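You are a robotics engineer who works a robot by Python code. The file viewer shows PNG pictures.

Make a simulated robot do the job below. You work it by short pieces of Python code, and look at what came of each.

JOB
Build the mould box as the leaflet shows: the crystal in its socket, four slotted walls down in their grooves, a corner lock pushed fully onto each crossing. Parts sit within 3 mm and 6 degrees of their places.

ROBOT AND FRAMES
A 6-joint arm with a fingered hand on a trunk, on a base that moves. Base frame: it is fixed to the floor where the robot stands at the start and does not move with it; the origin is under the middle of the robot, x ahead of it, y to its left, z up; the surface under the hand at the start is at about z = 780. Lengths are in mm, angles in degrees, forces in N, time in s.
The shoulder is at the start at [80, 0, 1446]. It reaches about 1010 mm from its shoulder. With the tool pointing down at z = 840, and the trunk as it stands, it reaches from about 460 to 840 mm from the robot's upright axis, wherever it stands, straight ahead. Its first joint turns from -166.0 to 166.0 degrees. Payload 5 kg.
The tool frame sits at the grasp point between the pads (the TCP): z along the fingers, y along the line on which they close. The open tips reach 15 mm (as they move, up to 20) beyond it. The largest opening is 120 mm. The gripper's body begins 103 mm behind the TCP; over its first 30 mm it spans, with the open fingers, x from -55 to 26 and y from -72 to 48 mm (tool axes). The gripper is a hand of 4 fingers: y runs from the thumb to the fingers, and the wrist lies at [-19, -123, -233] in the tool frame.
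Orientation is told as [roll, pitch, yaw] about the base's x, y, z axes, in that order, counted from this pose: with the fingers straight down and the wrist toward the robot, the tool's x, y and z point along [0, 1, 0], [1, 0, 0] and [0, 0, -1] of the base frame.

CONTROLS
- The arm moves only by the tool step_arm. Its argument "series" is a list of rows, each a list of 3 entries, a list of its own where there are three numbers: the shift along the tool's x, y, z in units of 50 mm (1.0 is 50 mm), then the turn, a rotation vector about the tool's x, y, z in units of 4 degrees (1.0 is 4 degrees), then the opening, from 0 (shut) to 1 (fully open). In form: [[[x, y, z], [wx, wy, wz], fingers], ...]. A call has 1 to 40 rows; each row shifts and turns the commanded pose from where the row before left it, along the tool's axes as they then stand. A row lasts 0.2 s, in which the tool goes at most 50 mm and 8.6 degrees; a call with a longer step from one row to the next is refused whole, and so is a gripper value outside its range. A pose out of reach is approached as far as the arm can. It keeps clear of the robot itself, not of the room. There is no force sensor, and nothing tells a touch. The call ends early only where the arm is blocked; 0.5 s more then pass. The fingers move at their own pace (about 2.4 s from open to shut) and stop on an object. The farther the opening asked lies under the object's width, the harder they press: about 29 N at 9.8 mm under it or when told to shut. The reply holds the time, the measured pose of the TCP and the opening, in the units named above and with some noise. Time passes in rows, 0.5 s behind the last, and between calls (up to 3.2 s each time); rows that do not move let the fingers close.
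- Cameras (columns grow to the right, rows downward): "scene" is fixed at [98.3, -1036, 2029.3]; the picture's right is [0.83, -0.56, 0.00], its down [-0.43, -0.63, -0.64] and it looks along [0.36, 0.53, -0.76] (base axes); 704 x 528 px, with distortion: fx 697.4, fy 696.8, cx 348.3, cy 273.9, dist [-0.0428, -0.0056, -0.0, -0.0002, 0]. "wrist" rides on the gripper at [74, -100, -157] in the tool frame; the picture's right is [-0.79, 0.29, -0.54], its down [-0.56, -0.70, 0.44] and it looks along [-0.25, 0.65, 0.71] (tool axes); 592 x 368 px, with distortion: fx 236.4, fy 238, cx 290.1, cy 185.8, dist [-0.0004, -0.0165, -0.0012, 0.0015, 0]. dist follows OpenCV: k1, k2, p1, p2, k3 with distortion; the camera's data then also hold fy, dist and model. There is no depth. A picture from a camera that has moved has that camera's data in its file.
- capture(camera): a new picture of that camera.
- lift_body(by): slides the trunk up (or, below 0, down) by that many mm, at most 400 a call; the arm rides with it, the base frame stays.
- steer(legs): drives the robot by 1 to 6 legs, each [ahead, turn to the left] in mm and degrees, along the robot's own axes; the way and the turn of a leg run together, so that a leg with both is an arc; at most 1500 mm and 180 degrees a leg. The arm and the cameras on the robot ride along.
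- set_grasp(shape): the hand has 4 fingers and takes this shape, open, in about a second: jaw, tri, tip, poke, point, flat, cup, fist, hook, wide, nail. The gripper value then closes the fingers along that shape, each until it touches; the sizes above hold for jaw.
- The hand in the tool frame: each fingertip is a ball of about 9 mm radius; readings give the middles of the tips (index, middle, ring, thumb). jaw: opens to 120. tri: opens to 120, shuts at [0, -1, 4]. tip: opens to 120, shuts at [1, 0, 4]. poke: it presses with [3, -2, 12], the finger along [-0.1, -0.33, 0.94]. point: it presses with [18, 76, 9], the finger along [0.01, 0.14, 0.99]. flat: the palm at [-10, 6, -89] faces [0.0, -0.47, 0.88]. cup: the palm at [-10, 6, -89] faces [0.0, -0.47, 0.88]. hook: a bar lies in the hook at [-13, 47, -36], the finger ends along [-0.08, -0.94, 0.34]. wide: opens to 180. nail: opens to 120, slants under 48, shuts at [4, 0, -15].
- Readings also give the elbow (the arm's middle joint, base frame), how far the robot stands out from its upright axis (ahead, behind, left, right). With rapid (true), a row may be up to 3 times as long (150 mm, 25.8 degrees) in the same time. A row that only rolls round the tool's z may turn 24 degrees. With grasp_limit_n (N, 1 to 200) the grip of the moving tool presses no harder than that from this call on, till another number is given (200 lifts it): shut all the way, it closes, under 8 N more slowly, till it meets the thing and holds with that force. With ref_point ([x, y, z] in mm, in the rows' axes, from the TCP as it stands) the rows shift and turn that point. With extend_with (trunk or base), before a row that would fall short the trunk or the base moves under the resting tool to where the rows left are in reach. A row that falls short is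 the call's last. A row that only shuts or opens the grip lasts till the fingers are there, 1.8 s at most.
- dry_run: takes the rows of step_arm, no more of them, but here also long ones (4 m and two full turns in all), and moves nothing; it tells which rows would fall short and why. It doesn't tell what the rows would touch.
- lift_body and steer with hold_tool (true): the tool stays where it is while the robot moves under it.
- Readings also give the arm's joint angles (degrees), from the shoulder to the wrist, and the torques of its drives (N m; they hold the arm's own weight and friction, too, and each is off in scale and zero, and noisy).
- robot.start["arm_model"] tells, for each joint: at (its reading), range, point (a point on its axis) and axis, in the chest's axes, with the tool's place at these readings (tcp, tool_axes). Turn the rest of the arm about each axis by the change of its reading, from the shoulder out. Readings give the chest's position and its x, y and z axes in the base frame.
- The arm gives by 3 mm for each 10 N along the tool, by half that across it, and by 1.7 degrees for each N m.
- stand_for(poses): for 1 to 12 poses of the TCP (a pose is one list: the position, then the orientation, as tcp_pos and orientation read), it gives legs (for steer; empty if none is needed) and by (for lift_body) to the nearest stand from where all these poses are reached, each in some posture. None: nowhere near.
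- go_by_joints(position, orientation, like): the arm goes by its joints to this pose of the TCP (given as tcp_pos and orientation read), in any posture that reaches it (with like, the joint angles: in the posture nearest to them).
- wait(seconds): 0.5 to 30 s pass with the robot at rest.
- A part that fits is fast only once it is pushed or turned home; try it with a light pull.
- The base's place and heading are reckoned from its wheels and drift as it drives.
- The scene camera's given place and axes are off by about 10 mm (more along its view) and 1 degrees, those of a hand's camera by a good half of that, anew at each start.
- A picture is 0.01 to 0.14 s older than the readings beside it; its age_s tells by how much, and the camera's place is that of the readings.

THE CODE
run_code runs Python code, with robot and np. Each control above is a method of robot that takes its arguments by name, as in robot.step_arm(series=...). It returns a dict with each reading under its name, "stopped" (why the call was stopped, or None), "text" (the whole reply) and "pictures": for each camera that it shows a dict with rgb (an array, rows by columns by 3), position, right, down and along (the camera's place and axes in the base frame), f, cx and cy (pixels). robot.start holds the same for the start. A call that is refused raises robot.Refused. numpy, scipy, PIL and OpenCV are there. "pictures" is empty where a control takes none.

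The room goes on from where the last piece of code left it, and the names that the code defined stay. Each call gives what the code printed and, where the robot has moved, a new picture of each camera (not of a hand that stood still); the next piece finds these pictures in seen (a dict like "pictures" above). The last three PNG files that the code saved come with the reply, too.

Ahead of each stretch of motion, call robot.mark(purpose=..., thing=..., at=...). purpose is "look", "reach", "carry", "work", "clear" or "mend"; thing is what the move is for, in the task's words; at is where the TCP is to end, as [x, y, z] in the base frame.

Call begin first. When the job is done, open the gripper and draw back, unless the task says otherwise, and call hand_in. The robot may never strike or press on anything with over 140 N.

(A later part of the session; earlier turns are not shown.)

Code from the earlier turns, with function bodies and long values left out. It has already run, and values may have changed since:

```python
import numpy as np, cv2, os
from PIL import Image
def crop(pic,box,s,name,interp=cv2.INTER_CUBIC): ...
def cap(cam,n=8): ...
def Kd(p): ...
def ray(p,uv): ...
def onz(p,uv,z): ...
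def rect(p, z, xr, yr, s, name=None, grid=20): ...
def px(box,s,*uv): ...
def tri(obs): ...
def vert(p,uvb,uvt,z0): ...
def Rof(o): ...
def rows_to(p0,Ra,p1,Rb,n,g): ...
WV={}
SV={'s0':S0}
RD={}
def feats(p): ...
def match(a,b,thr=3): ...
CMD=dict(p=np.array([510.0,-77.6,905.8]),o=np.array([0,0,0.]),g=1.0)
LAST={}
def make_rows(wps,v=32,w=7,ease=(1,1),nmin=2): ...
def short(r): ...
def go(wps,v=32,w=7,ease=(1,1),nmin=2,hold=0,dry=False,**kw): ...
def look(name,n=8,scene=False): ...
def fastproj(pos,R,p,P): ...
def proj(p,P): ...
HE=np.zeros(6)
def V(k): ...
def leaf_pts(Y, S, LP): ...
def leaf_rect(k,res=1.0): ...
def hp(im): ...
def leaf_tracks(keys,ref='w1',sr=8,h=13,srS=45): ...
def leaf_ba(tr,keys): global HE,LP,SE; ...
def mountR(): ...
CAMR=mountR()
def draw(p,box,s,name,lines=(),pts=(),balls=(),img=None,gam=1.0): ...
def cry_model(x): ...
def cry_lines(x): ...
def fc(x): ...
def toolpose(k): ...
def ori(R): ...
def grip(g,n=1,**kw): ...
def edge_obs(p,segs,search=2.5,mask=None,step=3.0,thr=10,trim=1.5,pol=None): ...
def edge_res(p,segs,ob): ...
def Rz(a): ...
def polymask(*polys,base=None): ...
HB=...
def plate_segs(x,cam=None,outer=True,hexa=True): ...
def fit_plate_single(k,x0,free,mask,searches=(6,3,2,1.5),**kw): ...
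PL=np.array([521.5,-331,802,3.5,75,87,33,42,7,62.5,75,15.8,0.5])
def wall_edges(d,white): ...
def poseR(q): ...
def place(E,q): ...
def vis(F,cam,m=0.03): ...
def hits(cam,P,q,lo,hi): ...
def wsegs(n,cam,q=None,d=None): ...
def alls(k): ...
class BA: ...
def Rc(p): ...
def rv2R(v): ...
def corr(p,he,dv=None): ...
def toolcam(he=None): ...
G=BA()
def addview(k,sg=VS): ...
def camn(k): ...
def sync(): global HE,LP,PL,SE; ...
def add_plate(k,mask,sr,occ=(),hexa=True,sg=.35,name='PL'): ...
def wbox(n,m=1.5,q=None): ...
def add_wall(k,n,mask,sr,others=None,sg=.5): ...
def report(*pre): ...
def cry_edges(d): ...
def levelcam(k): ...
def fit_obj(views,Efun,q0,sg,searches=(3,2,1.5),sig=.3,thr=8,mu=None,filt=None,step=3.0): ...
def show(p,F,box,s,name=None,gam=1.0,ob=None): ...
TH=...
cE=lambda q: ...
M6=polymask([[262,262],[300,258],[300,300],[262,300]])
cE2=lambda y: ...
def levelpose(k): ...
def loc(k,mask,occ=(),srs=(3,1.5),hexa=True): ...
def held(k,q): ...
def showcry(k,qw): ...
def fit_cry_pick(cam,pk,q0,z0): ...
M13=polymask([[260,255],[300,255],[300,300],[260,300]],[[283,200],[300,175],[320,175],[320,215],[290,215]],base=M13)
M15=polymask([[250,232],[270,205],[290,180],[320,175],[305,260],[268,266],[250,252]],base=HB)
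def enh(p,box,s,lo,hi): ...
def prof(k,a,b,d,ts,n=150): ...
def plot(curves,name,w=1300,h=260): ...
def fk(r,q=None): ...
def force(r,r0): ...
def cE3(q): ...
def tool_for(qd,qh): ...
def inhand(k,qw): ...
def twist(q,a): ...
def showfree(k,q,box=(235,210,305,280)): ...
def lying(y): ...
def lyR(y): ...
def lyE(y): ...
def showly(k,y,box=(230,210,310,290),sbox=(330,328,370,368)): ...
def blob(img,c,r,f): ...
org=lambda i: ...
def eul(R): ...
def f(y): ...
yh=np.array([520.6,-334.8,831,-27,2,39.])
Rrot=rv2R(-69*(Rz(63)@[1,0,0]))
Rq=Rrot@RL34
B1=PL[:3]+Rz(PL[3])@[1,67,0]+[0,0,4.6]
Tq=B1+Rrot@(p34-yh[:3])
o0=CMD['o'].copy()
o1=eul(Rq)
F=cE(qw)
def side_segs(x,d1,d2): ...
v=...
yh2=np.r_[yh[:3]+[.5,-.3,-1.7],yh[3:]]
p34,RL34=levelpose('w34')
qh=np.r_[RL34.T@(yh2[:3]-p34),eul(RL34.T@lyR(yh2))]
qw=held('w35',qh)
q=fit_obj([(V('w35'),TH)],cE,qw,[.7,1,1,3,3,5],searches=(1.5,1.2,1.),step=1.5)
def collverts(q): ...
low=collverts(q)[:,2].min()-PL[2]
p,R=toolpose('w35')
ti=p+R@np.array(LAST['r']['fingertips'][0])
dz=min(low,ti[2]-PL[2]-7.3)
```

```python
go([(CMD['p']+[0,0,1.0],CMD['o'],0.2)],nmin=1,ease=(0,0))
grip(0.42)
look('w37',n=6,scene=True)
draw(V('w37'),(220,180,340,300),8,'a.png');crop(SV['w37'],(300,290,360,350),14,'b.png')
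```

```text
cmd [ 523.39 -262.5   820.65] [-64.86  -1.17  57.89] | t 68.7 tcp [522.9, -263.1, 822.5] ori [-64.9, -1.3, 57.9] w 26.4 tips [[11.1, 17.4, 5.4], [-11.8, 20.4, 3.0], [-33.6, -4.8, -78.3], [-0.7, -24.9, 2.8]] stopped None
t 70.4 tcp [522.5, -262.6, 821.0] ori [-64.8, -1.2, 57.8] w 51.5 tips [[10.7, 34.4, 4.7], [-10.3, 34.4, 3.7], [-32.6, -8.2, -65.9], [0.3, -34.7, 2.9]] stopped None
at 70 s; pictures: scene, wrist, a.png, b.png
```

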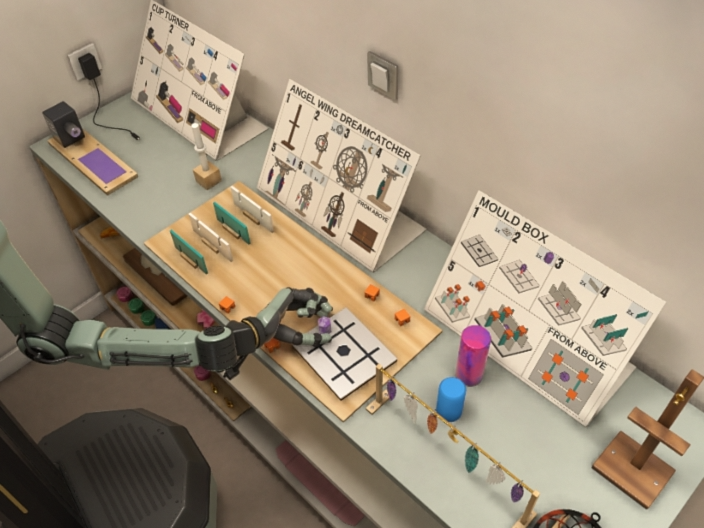

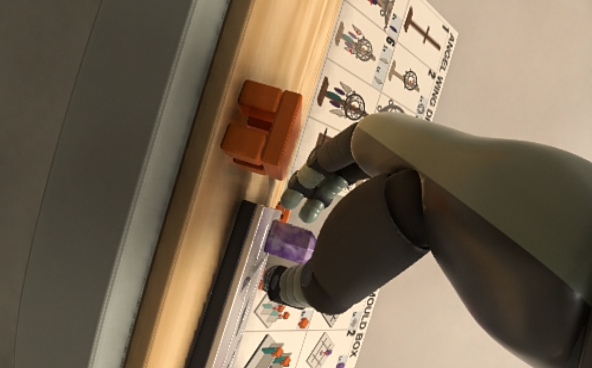

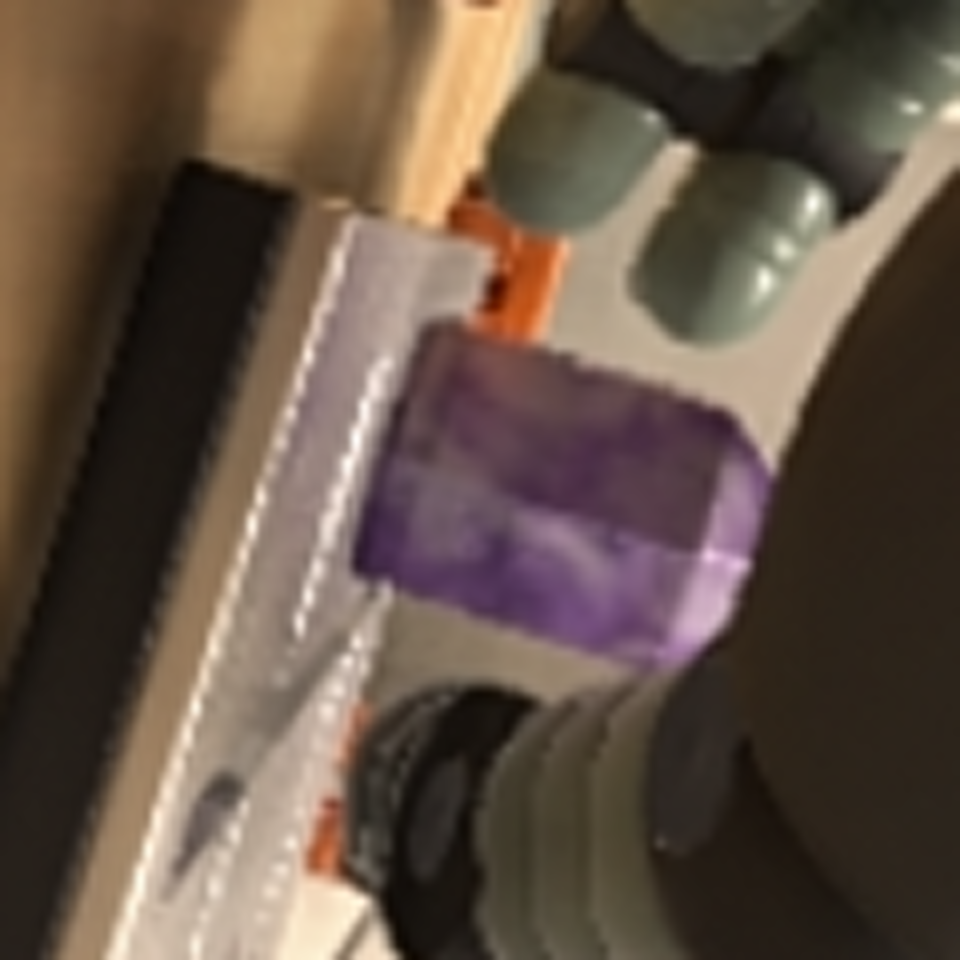

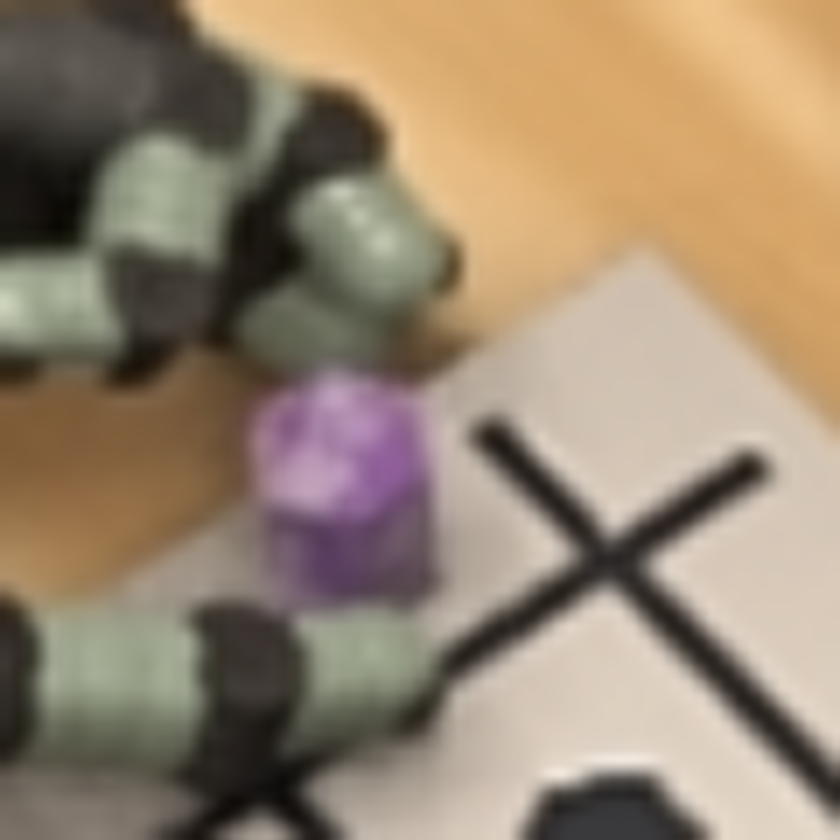

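```python
def loc_side(k):
    addview(k)
    for sr in(3,2,1.5):
        G.drop('side'+k);v=V(k);ob=edge_obs(v,side_segs(PL,*G.x['PD'])[:4],sr,HB,step=5)
        G.add('side'+k,['HE','dv'+k,'PL','PD'],lambda he,dv,pl,pd,ob=ob:edge_res(corr(WV[k],he,dv),side_segs(pl,*pd)[:4],ob),.5,1);G.solve(2);sync()
loc_side('w37')
TH37=polymask([[262,275],[268,266],[290,265],[312,255],[316,235],[340,200],[340,300],[262,300]])
b=(220,180)
pk=[('s',px(b,8,728,415,697,553,657,668)),('b',px(b,8,428,325,355,575))]
q=fit_cry_pick(V('w37'),pk,[520,-264.5,802,0,0,13],802)
qs=fit_obj([(V('w37'),TH37),(V('S:w37'),None)],cE,np.r_[q[:2],802,0,0,q[5]],[3,3,.5,.3,.3,8],searches=(1.5,1.2,1.),step=1.5)
F=cE(qs);v=V('w37');vs=V('S:w37')
Image.fromarray(np.hstack([draw(v,(255,205,325,275),10,None,list(F[vis(F,v['position'])][:,:2])),draw(vs,(308,308,343,343),20,None,list(F[vis(F,vs['position'])][:,:2]))])).save('a.png')
```

```text
[ 508.56 -264.    802.9    -3.31   -5.32   13.07] 5.68871882107041
fit [ 506.85 -263.58  802.77    0.16    0.11   13.43] +- [0.24 0.08 0.07 0.21 0.27 0.39] [69, 27] 0.2
at 70 s; pictures: a.png
```

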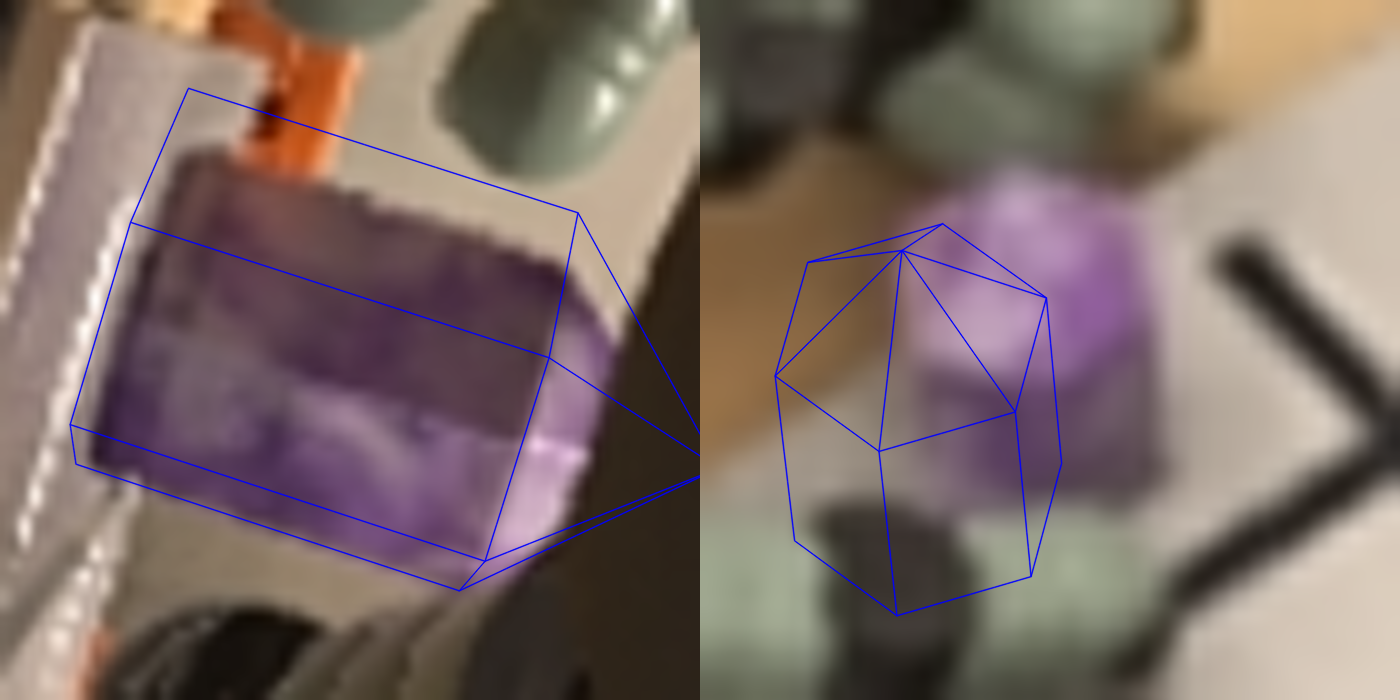

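```python
for y0 in(18,25,32):
    qs=fit_obj([(V('w37'),TH37),(V('S:w37'),None)],cE,[521,-266.5,802.3,0,0,y0],[3,3,.5,.3,.3,8],searches=(2.5,1.5,1.2,1.),step=1.5)
F=cE(qs)
Image.fromarray(np.hstack([draw(v,(255,205,325,275),10,None,list(F[vis(F,v['position'])][:,:2])),draw(vs,(308,308,343,343),20,None,list(F[vis(F,vs['position'])][:,:2]))])).save('a.png')
```

```text
fit [ 520.64 -265.46  802.84   -0.18   -0.     32.2 ] +- [0.22 0.06 0.07 0.2  0.25 0.27] [118, 43] 0.26
fit [ 520.39 -265.02  802.83   -0.     -0.06   34.57] +- [0.22 0.09 0.07 0.21 0.25 0.42] [102, 41] 0.23
fit [ 520.4  -265.01  802.84   -0.01   -0.06   34.62] +- [0.22 0.09 0.07 0.21 0.25 0.42] [102, 40] 0.23
at 70 s; pictures: a.png
```

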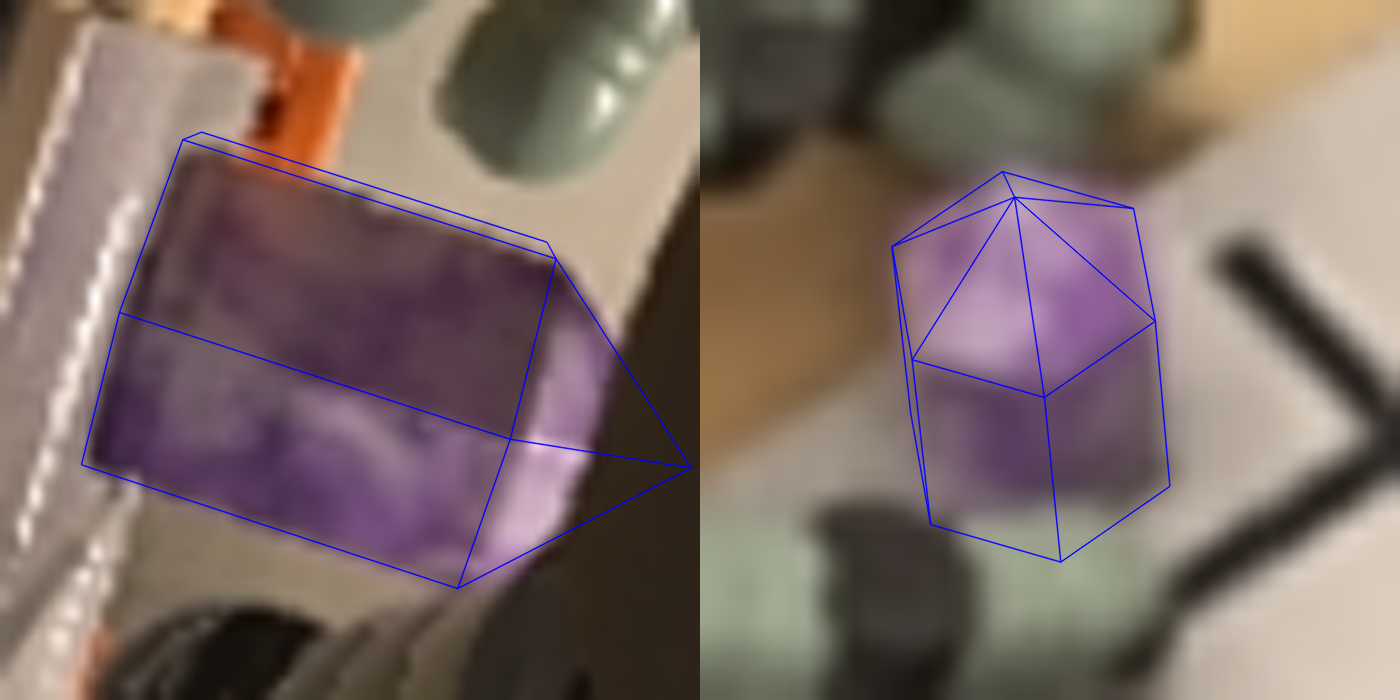

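```python
robot.mark(purpose='mend',thing='crystal',at=[521,-265,828])
go([((521.5,-264,832),(-50,-1,54),.42),((521.3,-264.8,834),(-15,0,37),.42),((521.2,-264.8,828),(0,0,31),.42)],v=10,w=7.5)
look('w38',n=6,scene=True);loc('w38',M13)
CD=np.array([15.07,31.6,47.2])
qs=fit_obj([(V('w38'),M6)],cE,[520.6,-265.3,802.1,0,0,31],[3,3,.3,.3,.3,8],searches=(2.5,1.5,1.2,1.),step=1.5)
print(inhand('w38',qs));showcry('w38',qs)
```

```text
cmd [ 521.2 -264.8  828. ] [-0.  0. 31.] | t 73.1 tcp [520.6, -263.9, 828.5] ori [0.0, 0.0, 31.0] w 51.5 tips [[10.7, 34.4, 4.7], [-10.3, 34.4, 3.7], [-32.6, -8.2, -65.9], [0.3, -34.7, 2.9]] stopped None
w38 tool [ 521.15 -263.59  828.75] [ 0.08  0.05 31.07] cmd [ 521.2 -264.8  828. ] [-0.  0. 31.] dv [-0.01 -0.15 -0.16  0.07  0.02 -0.04]
fit [ 520.92 -265.34  802.31   -0.38   -0.59   34.24] +- [0.19 0.08 0.24 0.14 0.17 0.32] [152] 0.27
[ -1.08  -1.42 -26.44  -0.47  -0.64   3.17]
at 73 s; pictures: scene, wrist, a.png
```

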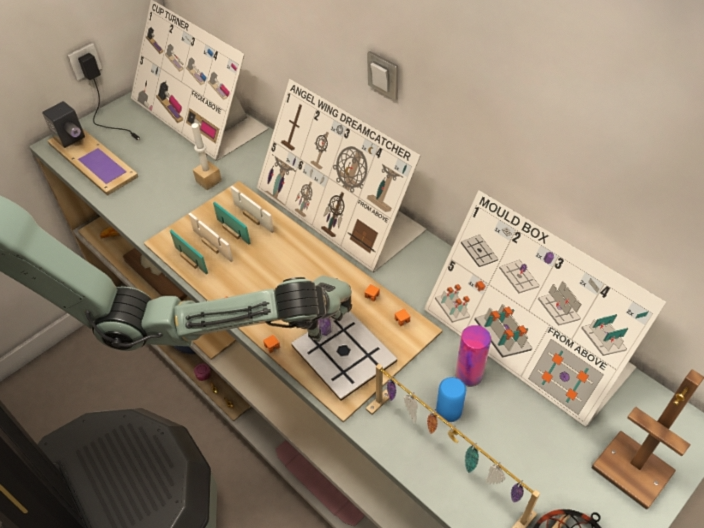

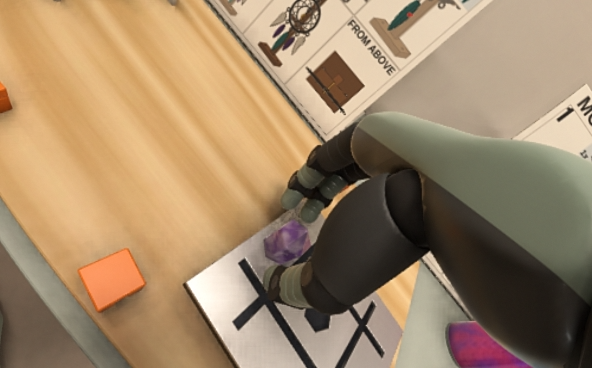

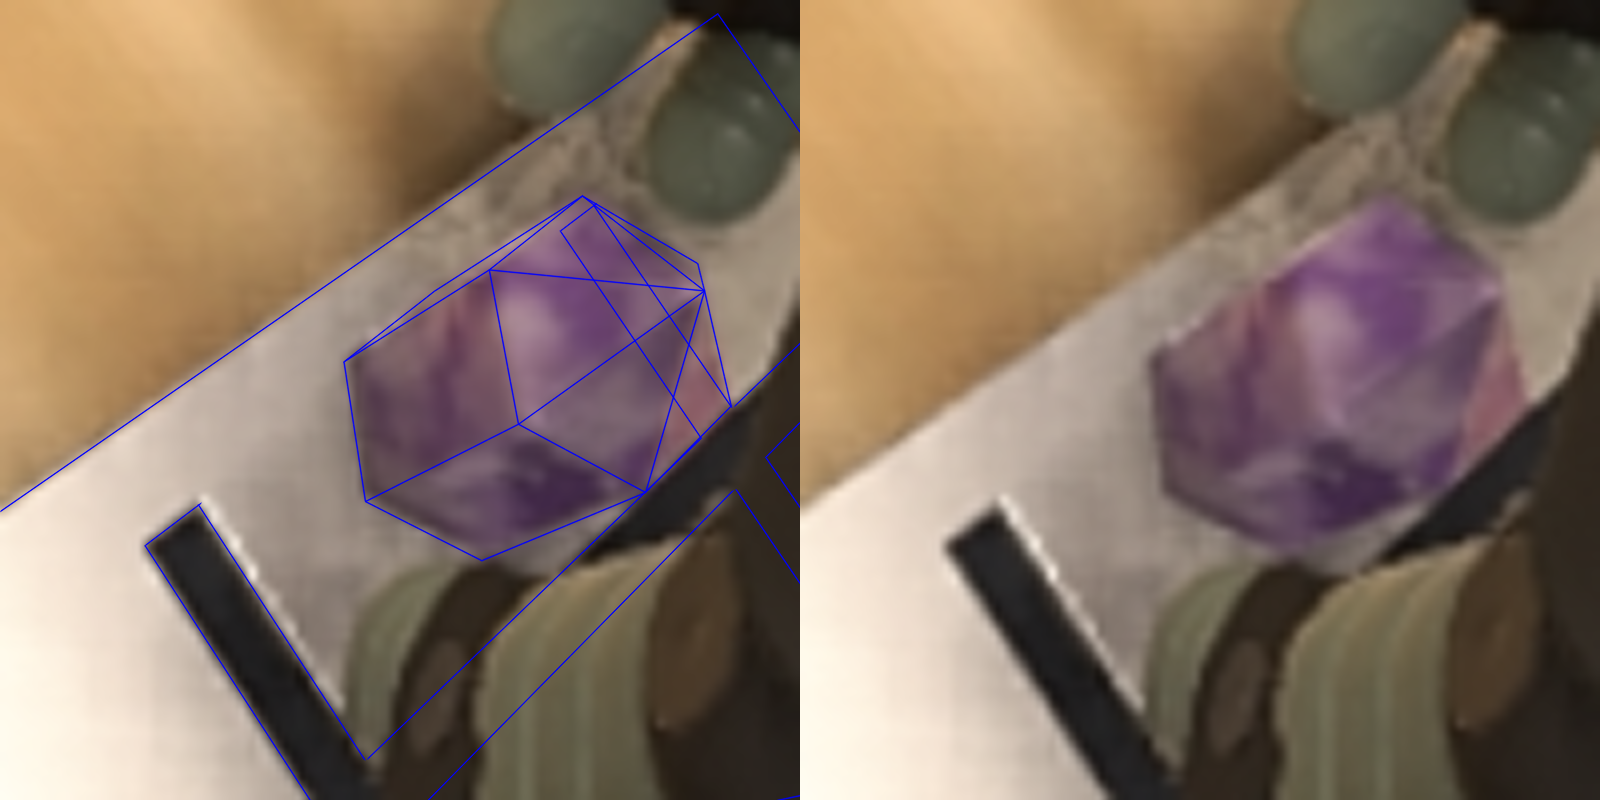

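```python
grip(0.0,grasp_limit_n=8)
look('w39',n=3)
HC=fit_obj([(levelcam('w39'),TH)],cE,[0,-.5,-26.6,0,0,1.5],[3,3,.3,3,3,5],searches=(2.5,1.5,1.2,1.2),step=1.5)
p,o=tool_for(np.r_[PL[:2],PL[2]+4.5,0,0,PL[3]+30],np.r_[HC[:3],0,0,HC[5]]);print(p,o)
robot.mark(purpose='carry',thing='crystal',at=(p-[0,0,8]).tolist())
c=CMD['p'].copy()
go([(c+[0,-1,7],31,0),((c+p)/2+[0,0,9],o,0),(p+[0,-.4,0],o,0)],v=14,w=4)
look('w40',n=5);loc('w40',M15)
HC=fit_obj([(levelcam('w40'),TH)],cE,HC,[3,3,.3,3,3,5],searches=(2,1.5,1.2,1.2),step=1.5,mu=[0,0,-26.6,0,0,0])
qw=held('w40',HC);print(qw,PL[:4]);showcry('w40',qw)
```

```text
t 75.0 tcp [520.7, -264.1, 829.0] ori [-0.2, -0.1, 31.0] w 18.7 tips [[11.4, 13.6, 4.6], [-11.1, 17.3, 5.1], [-32.8, -8.0, -66.7], [-1.1, -22.0, 3.6]] stopped None
fit [ -1.72  -2.96 -26.56  -1.72   3.48  -0.31] +- [0.29 0.18 0.28 0.28 0.38 0.77] [72] 0.41
[ 522.68 -327.85  833.18] [ 0.    0.   33.23]
cmd [ 522.68 -328.25  833.18] [ 0.    0.   33.23] | t 77.1 tcp [521.3, -326.0, 833.3] ori [0.1, 0.0, 33.3] w 18.0 tips [[12.0, 13.8, 5.2], [-10.6, 18.2, 4.1], [-33.5, -4.7, -78.0], [0.4, -21.5, 3.4]] stopped None
w40 tool [ 522.17 -326.99  833.84] [ 0.18  0.09 33.35] cmd [ 522.68 -328.25  833.18] [ 0.    0.   33.23] dv [-0.34 -0.74 -0.07 -0.03  0.07 -0.05]
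fit [ -0.35  -1.99 -26.44   1.16   0.69   0.34] +- [0.22 0.14 0.27 0.21 0.29 0.43] [114] 0.41
[ 522.89 -328.8   807.4     1.34    0.78   33.69] [ 522.84 -331.22  802.17    2.92]
at 77 s; pictures: scene, wrist, a.png
```

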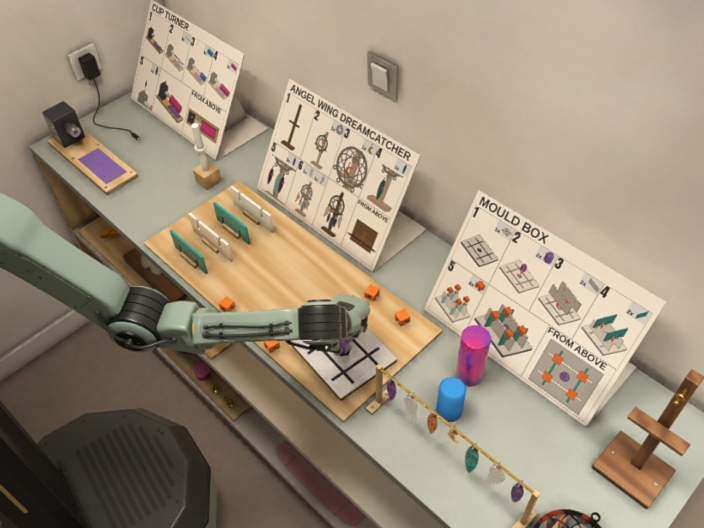

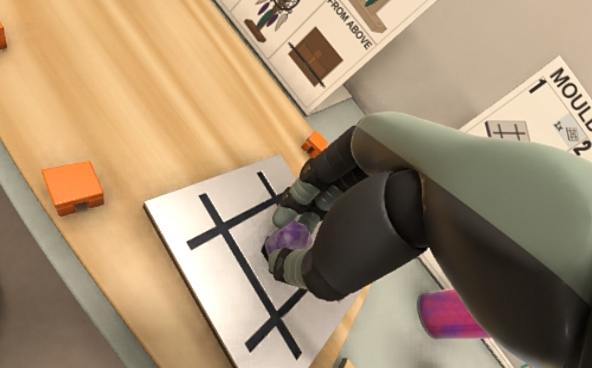

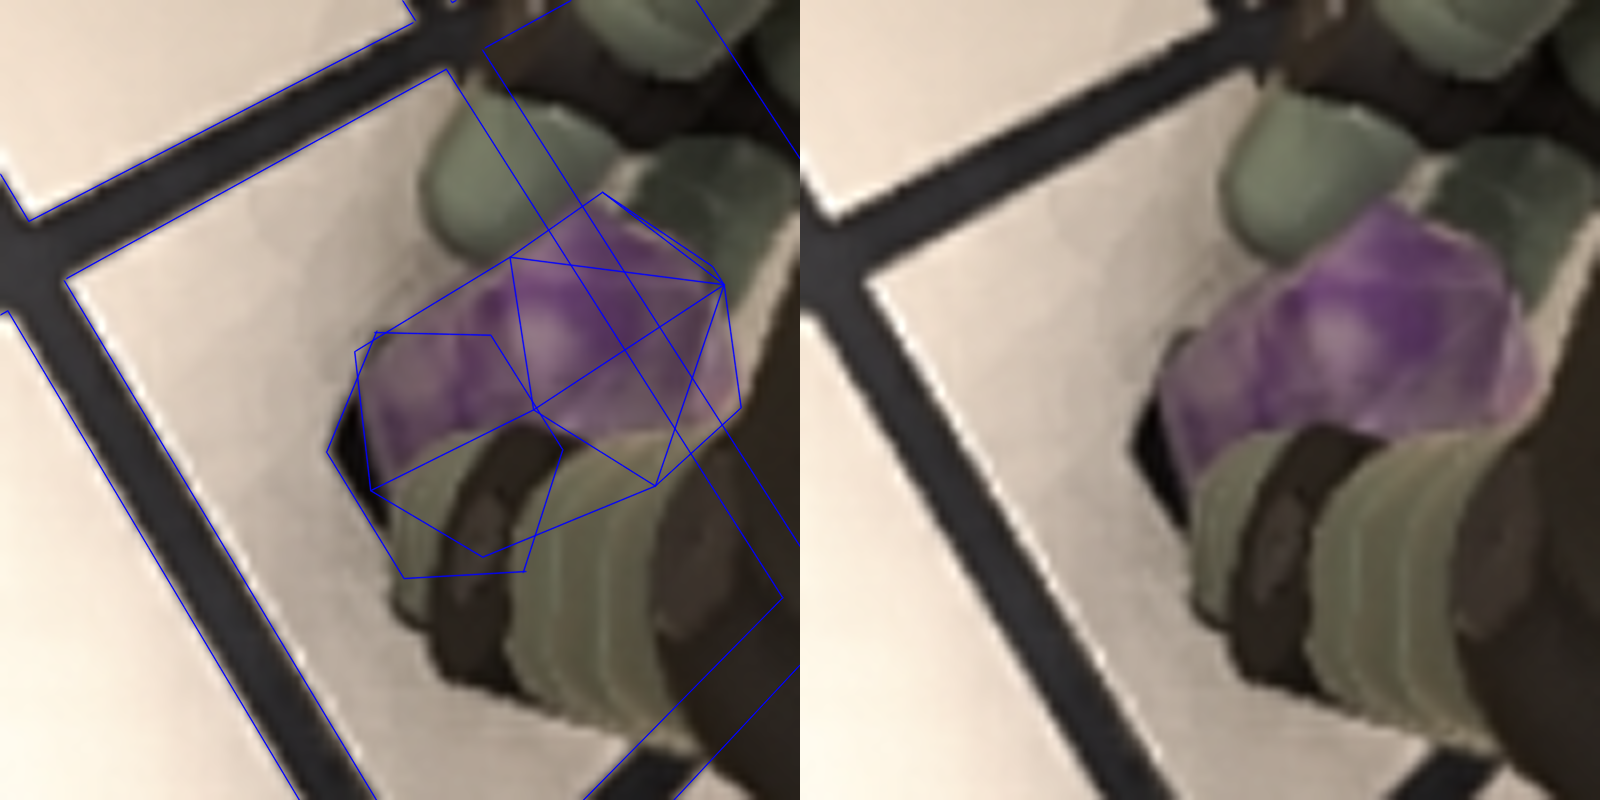

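```python
l40=levelcam('w40');res=[]
for y0 in(6,10,14):
    q=fit_obj([(l40,TH)],cE,[-1,-3,-26.6,0,0,y0],[3,3,.3,2,2,5],searches=(2.5,1.5,1.2,1.0),step=1.2,thr=10);res.append(q)
HC=res[1];qw=held('w40',HC);print(qw,PL[:4])
Image.fromarray(np.hstack([show(l40,cE(HC),(255,210,320,265),12,None,ob=LAST['O'][0][2]),draw(l40,(255,210,320,265),12,None)])).save('a.png')
```

```text
fit [ -0.07  -2.45 -26.44  -0.23  -0.92   7.45] +- [0.2  0.12 0.26 0.18 0.22 0.37] [134] 0.26
fit [ -0.05  -2.44 -26.44  -0.21  -0.93   7.57] +- [0.2  0.12 0.26 0.18 0.22 0.38] [133] 0.26
fit [ -0.03  -2.43 -26.45  -0.2   -0.93   7.69] +- [0.2  0.13 0.26 0.18 0.22 0.38] [132] 0.27
[ 523.39 -329.01  807.39   -0.02   -0.87   40.92] [ 522.84 -331.22  802.17    2.92]
at 77 s; pictures: a.png
```

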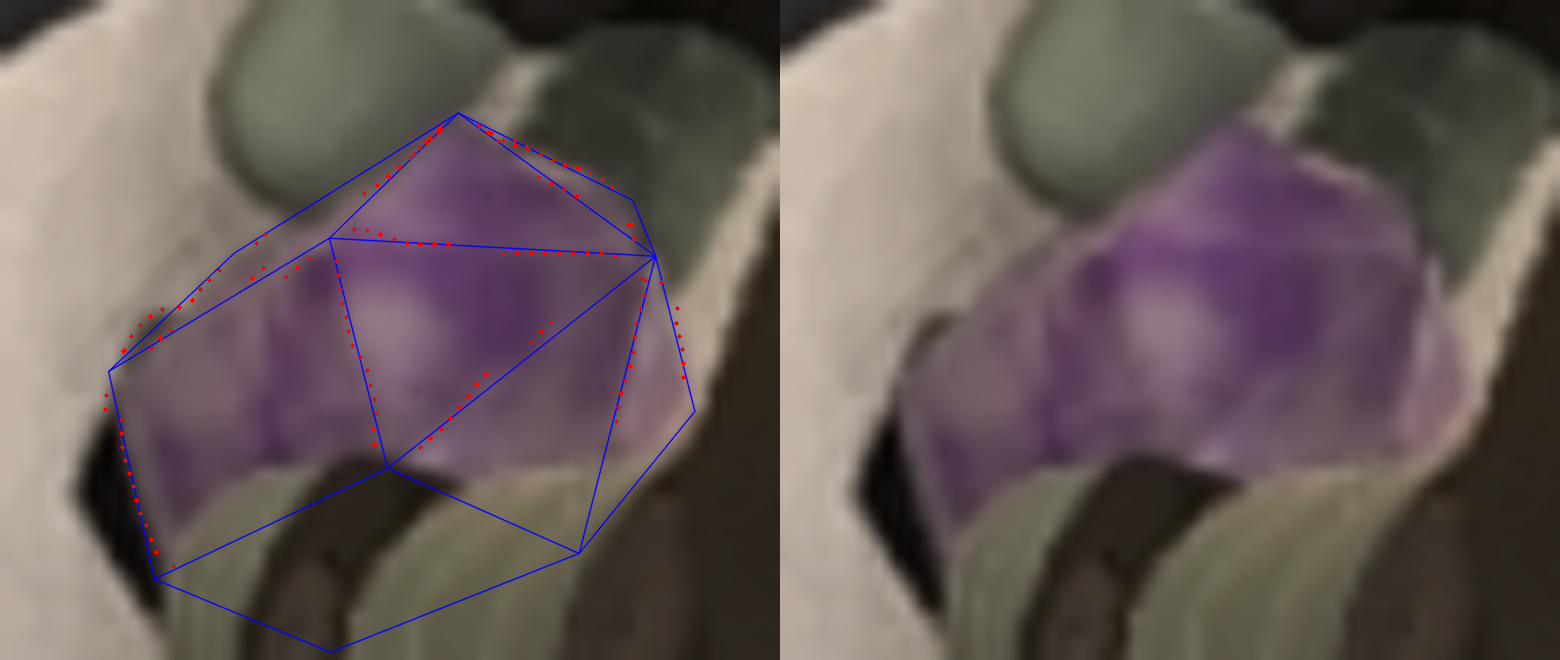

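```python
b=(255,210)
pk=[('s',px(b,12,455,115,330,240,692,385,627,193)),('a',px(b,12,652,258)),('b',px(b,12,115,385))]
q2=fit_cry_pick(l40,pk,HC,-26.6)
HCm=np.array([(HC[0]+q2[0])/2,(HC[1]+q2[1])/2,-26.5,0,0,(HC[5]+q2[5])/2]);print(HCm)
qw=held('w40',HCm);p40,RL=levelpose('w40');print(qw)
```

```text
[  1.45  -3.77 -28.33  -0.79  -0.67  10.6 ] 4.090188286438798
[  0.7   -3.1  -26.5    0.     0.     9.08]
[ 524.38 -329.15  807.33    0.19    0.06   42.44]
at 77 s; pictures: none, as the robot has not moved
```

```python
go([((522.1,-330.05,830),23.8,0)],v=3,w=4,nmin=3)
look('w41',n=5);loc('w41',M15)
l41=levelcam('w41')
HC=fit_obj([(l41,TH)],cE,[.15,-2.7,-26.5,0,0,9],[3,3,.15,1.5,1.5,5],searches=(1.5,1.2,1.0),step=1.2,thr=10)
qw=held('w41',HC);print(qw,PL[:4]);showcry('w41',qw)
```

```text
cmd [ 522.1  -330.05  830.  ] [ 0.   0.  23.8] | t 78.4 tcp [520.4, -328.6, 830.9] ori [0.0, -0.2, 24.0] w 18.0 tips [[12.0, 13.8, 5.2], [-10.6, 18.2, 4.1], [-33.5, -4.7, -78.0], [0.4, -21.5, 3.4]] stopped None
w41 tool [ 521.72 -329.77  830.49] [ 0.09 -0.12 24.09] cmd [ 522.1  -330.05  830.  ] [ 0.   0.  23.8] dv [ 0.35  0.71 -0.1  -0.02  0.    0.08]
fit [ -0.32  -2.65 -26.43  -0.57  -0.3    7.73] +- [0.16 0.11 0.15 0.18 0.24 0.38] [126] 0.28
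[ 522.54 -332.26  804.06   -0.5    -0.42   31.81] [ 522.86 -331.25  802.14    2.92]
at 78 s; pictures: scene, wrist, a.png
```

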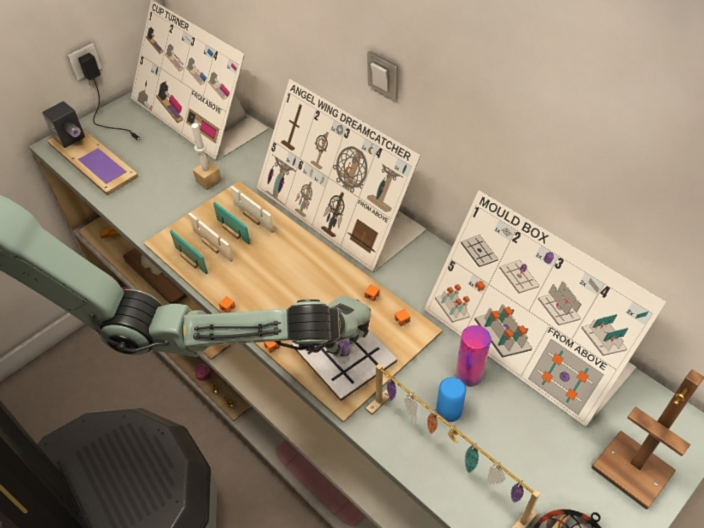

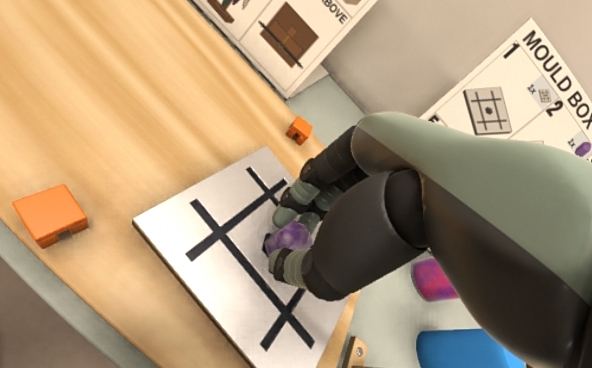

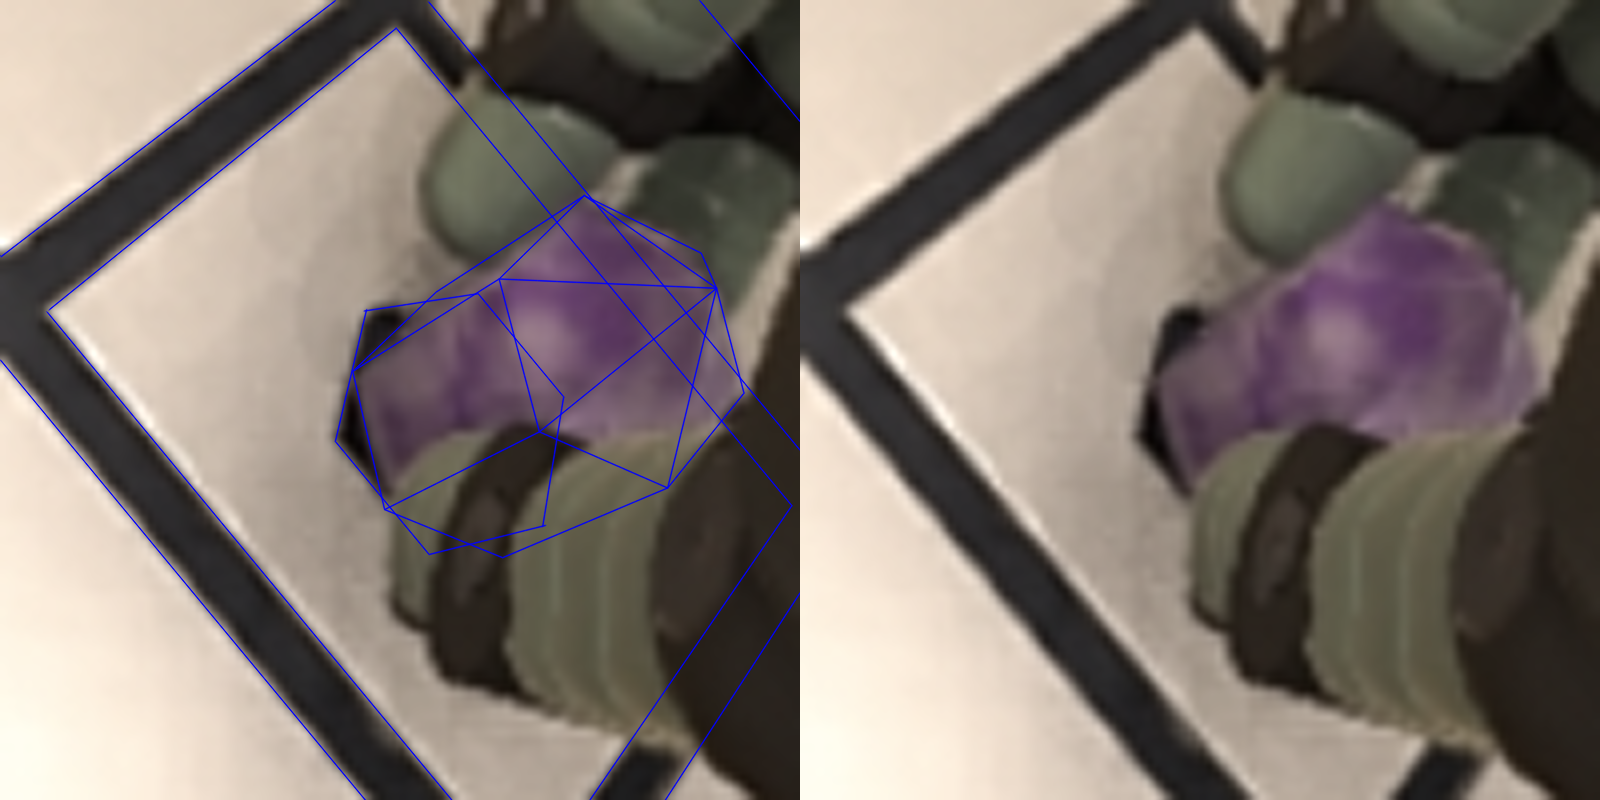

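```python
c=CMD['p'].copy()
go([(c+[.1,1.4,-.7],24,0),(c+[.1,1.4,-2],24,0),(c+[.1,1.3,-8],24,0)],v=2,w=2.5,ease=(0,0))
look('w42',n=5);loc('w42',M15);print(force(LAST['r'],RD['w41']))
p,RL=levelpose('w42');zp=PL[2]-p[2];l42=levelcam('w42')
HC2=fit_obj([(l42,TH)],cE3,HC,[3,3,.5,1.5,1.5,5],searches=(2,1.5,1.2,1.0),step=1.2,thr=10,filt=lambda p,P,q:P[:,2]>zp+1)
qw=held('w42',HC2);print(qw,PL[:4]);showcry('w42',qw)
```

```text
cmd [ 522.2  -328.75  822.  ] [ 0.  0. 24.] | t 79.9 tcp [522.7, -327.9, 823.9] ori [-0.1, -0.2, 24.1] w 17.9 tips [[11.0, 12.7, 5.3], [-12.4, 17.4, 4.6], [-33.5, -4.7, -78.0], [0.4, -21.5, 3.4]] stopped None
w42 tool [ 522.5  -328.71  824.33] [-0.04 -0.23 24.09] cmd [ 522.2  -328.75  822.  ] [ 0.  0. 24.] dv [-0.13  0.86 -0.44  0.03  0.1   0.03]
[-0.8   0.6   4.47]
fit [  0.01  -2.84 -25.76  -0.24  -0.89   7.75] +- [0.4  0.3  0.41 0.4  0.35 0.44] [100] 0.28
[ 523.77 -331.27  798.57   -0.31   -1.11   31.84] [ 522.91 -331.27  802.11    2.92]
at 80 s; pictures: scene, wrist, a.png
```

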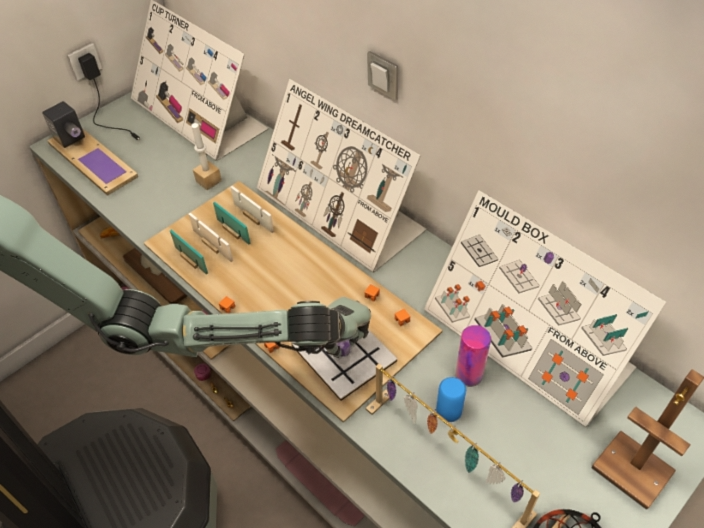

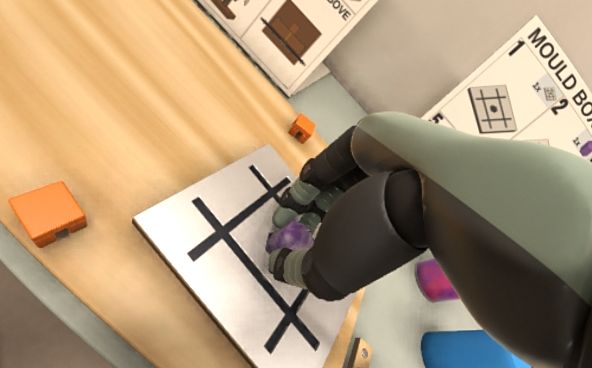

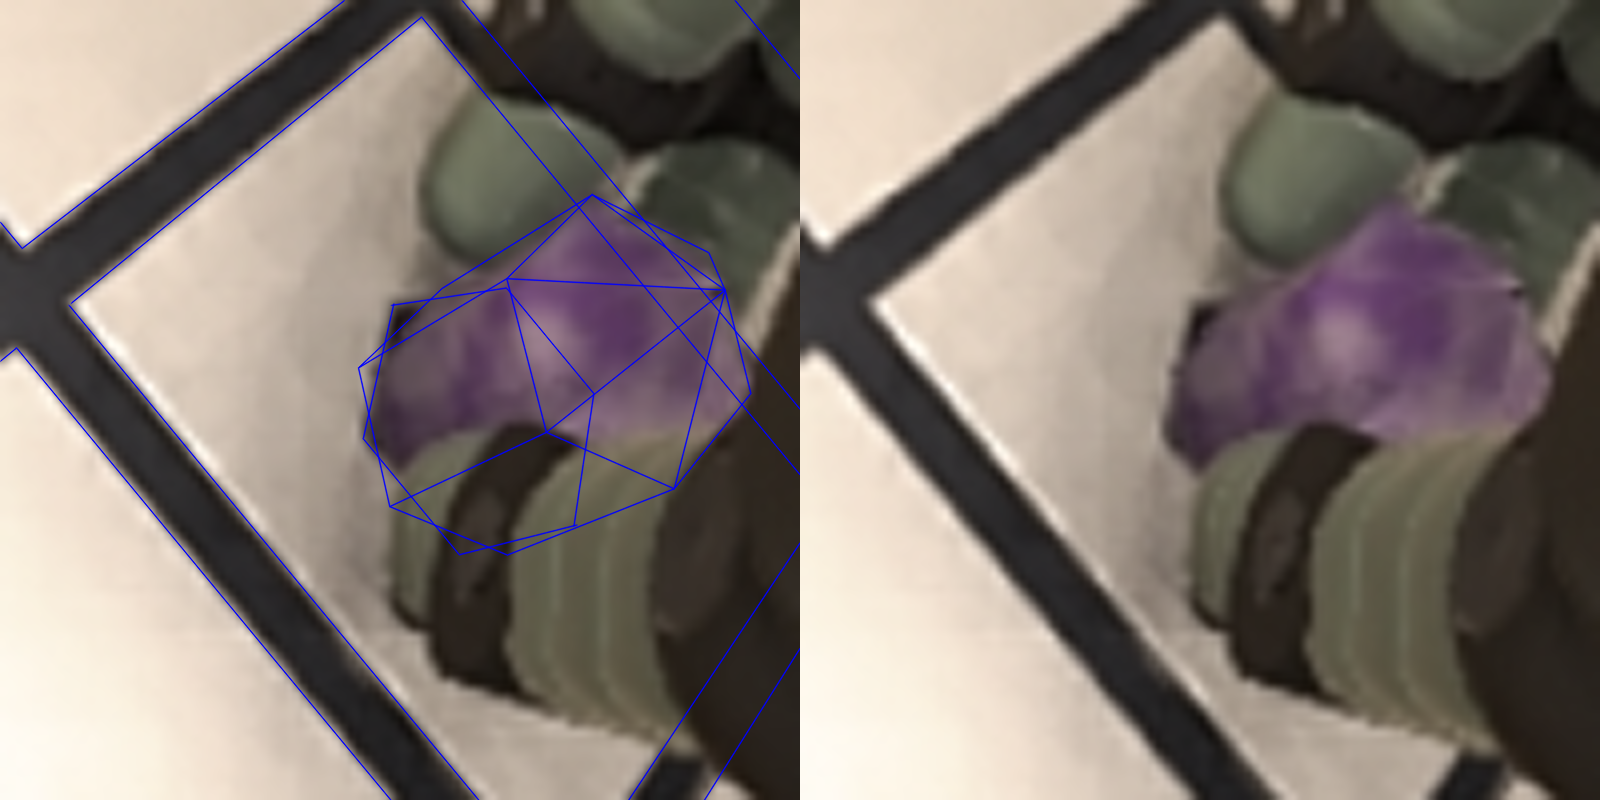

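```python
import inspect
look('w43',scene=True)
from PIL import Image
Image.fromarray(np.clip(SV['w43']['rgb'],0,255).astype(np.uint8)).resize((1408,1056),Image.BICUBIC).save('s.png')
Image.fromarray(np.clip(WV['w43']['rgb'],0,255).astype(np.uint8)).resize((1184,736),Image.BICUBIC).save('w.png')
```

```text
at 80 s; pictures: s.png, w.png
```

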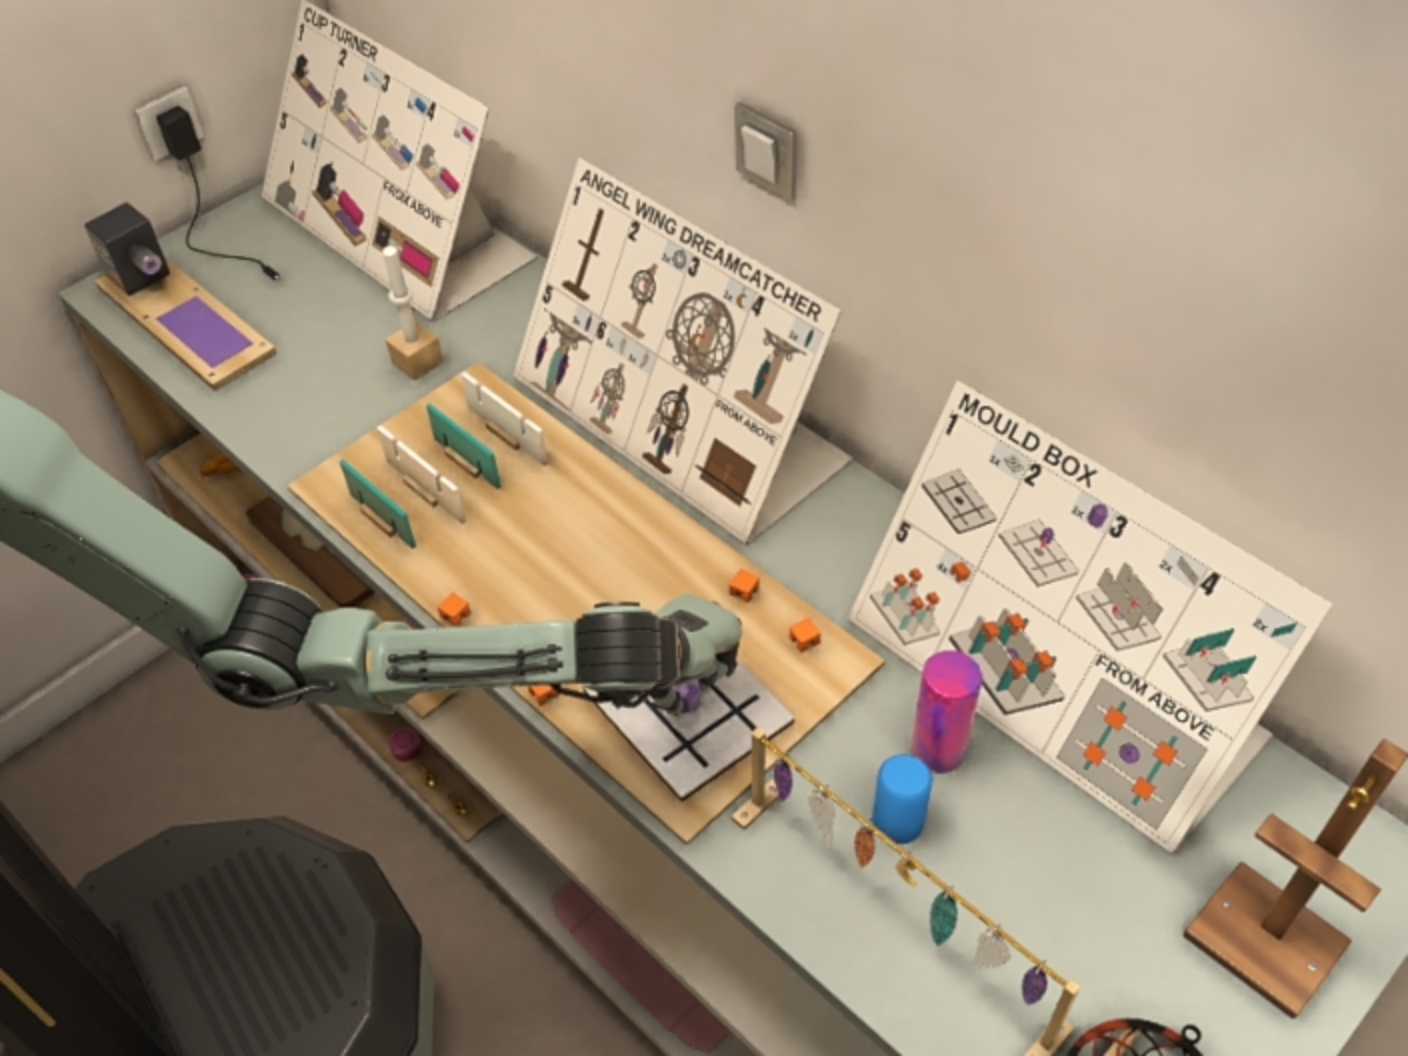

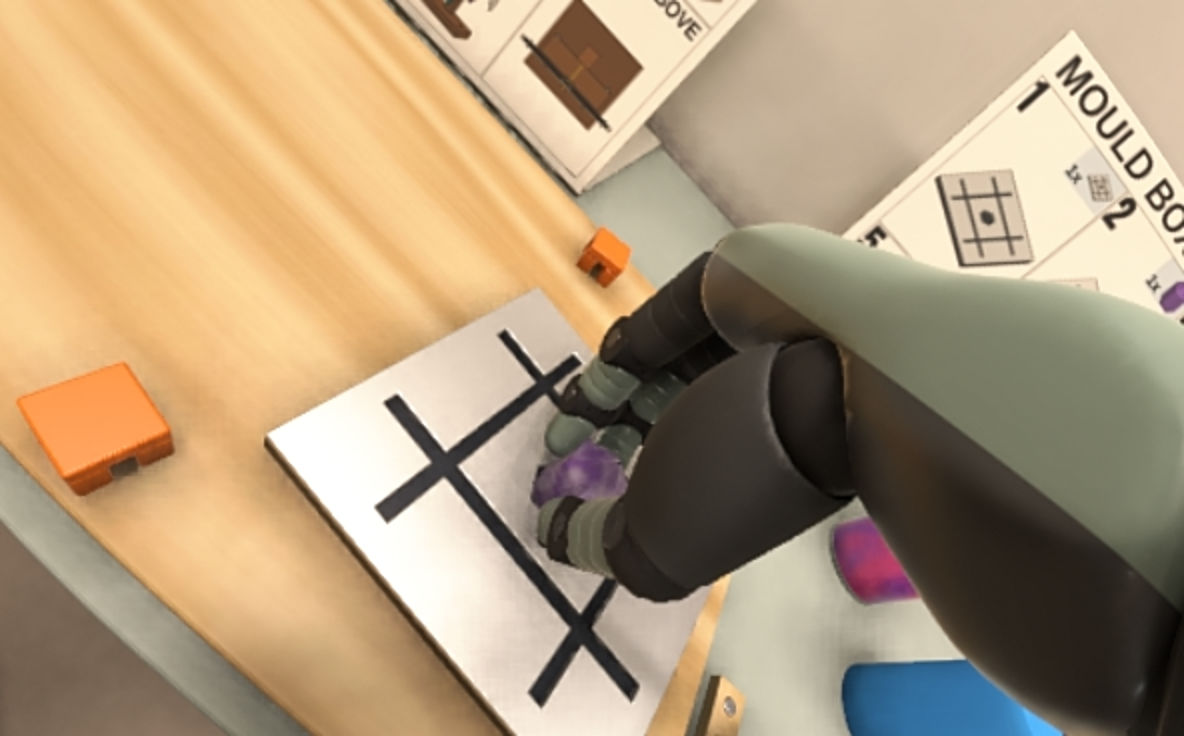

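```python
robot.mark(purpose='clear',thing='crystal',at=[524,-322,895])
go([((522.3,-328.7,824.5),24,0.0)],nmin=1,ease=(0,0))
grip(0.42)
go([((522.3,-328.7,865),24,0.42),((524,-322,895),22,0.4)],v=22)
look('w44',scene=True)
Image.fromarray(np.clip(WV['w44']['rgb'],0,255).astype(np.uint8)).resize((1184,736),Image.BICUBIC).save('w.png')
crop(SV['w44'],(280,290,420,410),7,'s.png')
```

```text
cmd [ 522.3 -328.7  824.5] [ 0.  0. 24.] | t 80.3 tcp [522.7, -327.9, 824.4] ori [-0.1, -0.2, 23.9] w 16.4 tips [[11.0, 12.7, 5.3], [-12.4, 17.4, 4.6], [-33.5, -4.7, -78.0], [1.2, -21.0, 4.1]] stopped None
t 82.0 tcp [522.7, -328.0, 823.9] ori [0.0, -0.2, 23.9] w 50.5 tips [[11.7, 33.6, 4.8], [-10.2, 34.4, 4.7], [-33.5, -9.1, -65.8], [-0.3, -34.6, 3.0]] stopped None
cmd [ 524. -322.  895.] [ 0.  0. 22.] | t 83.6 tcp [522.9, -319.3, 893.1] ori [0.0, -0.3, 22.0] w 47.0 tips [[11.3, 33.3, 4.9], [-11.0, 32.9, 5.0], [-33.6, -7.9, -65.2], [0.5, -34.1, 4.6]] stopped None
at 84 s; pictures: scene, wrist, w.png, s.png
```

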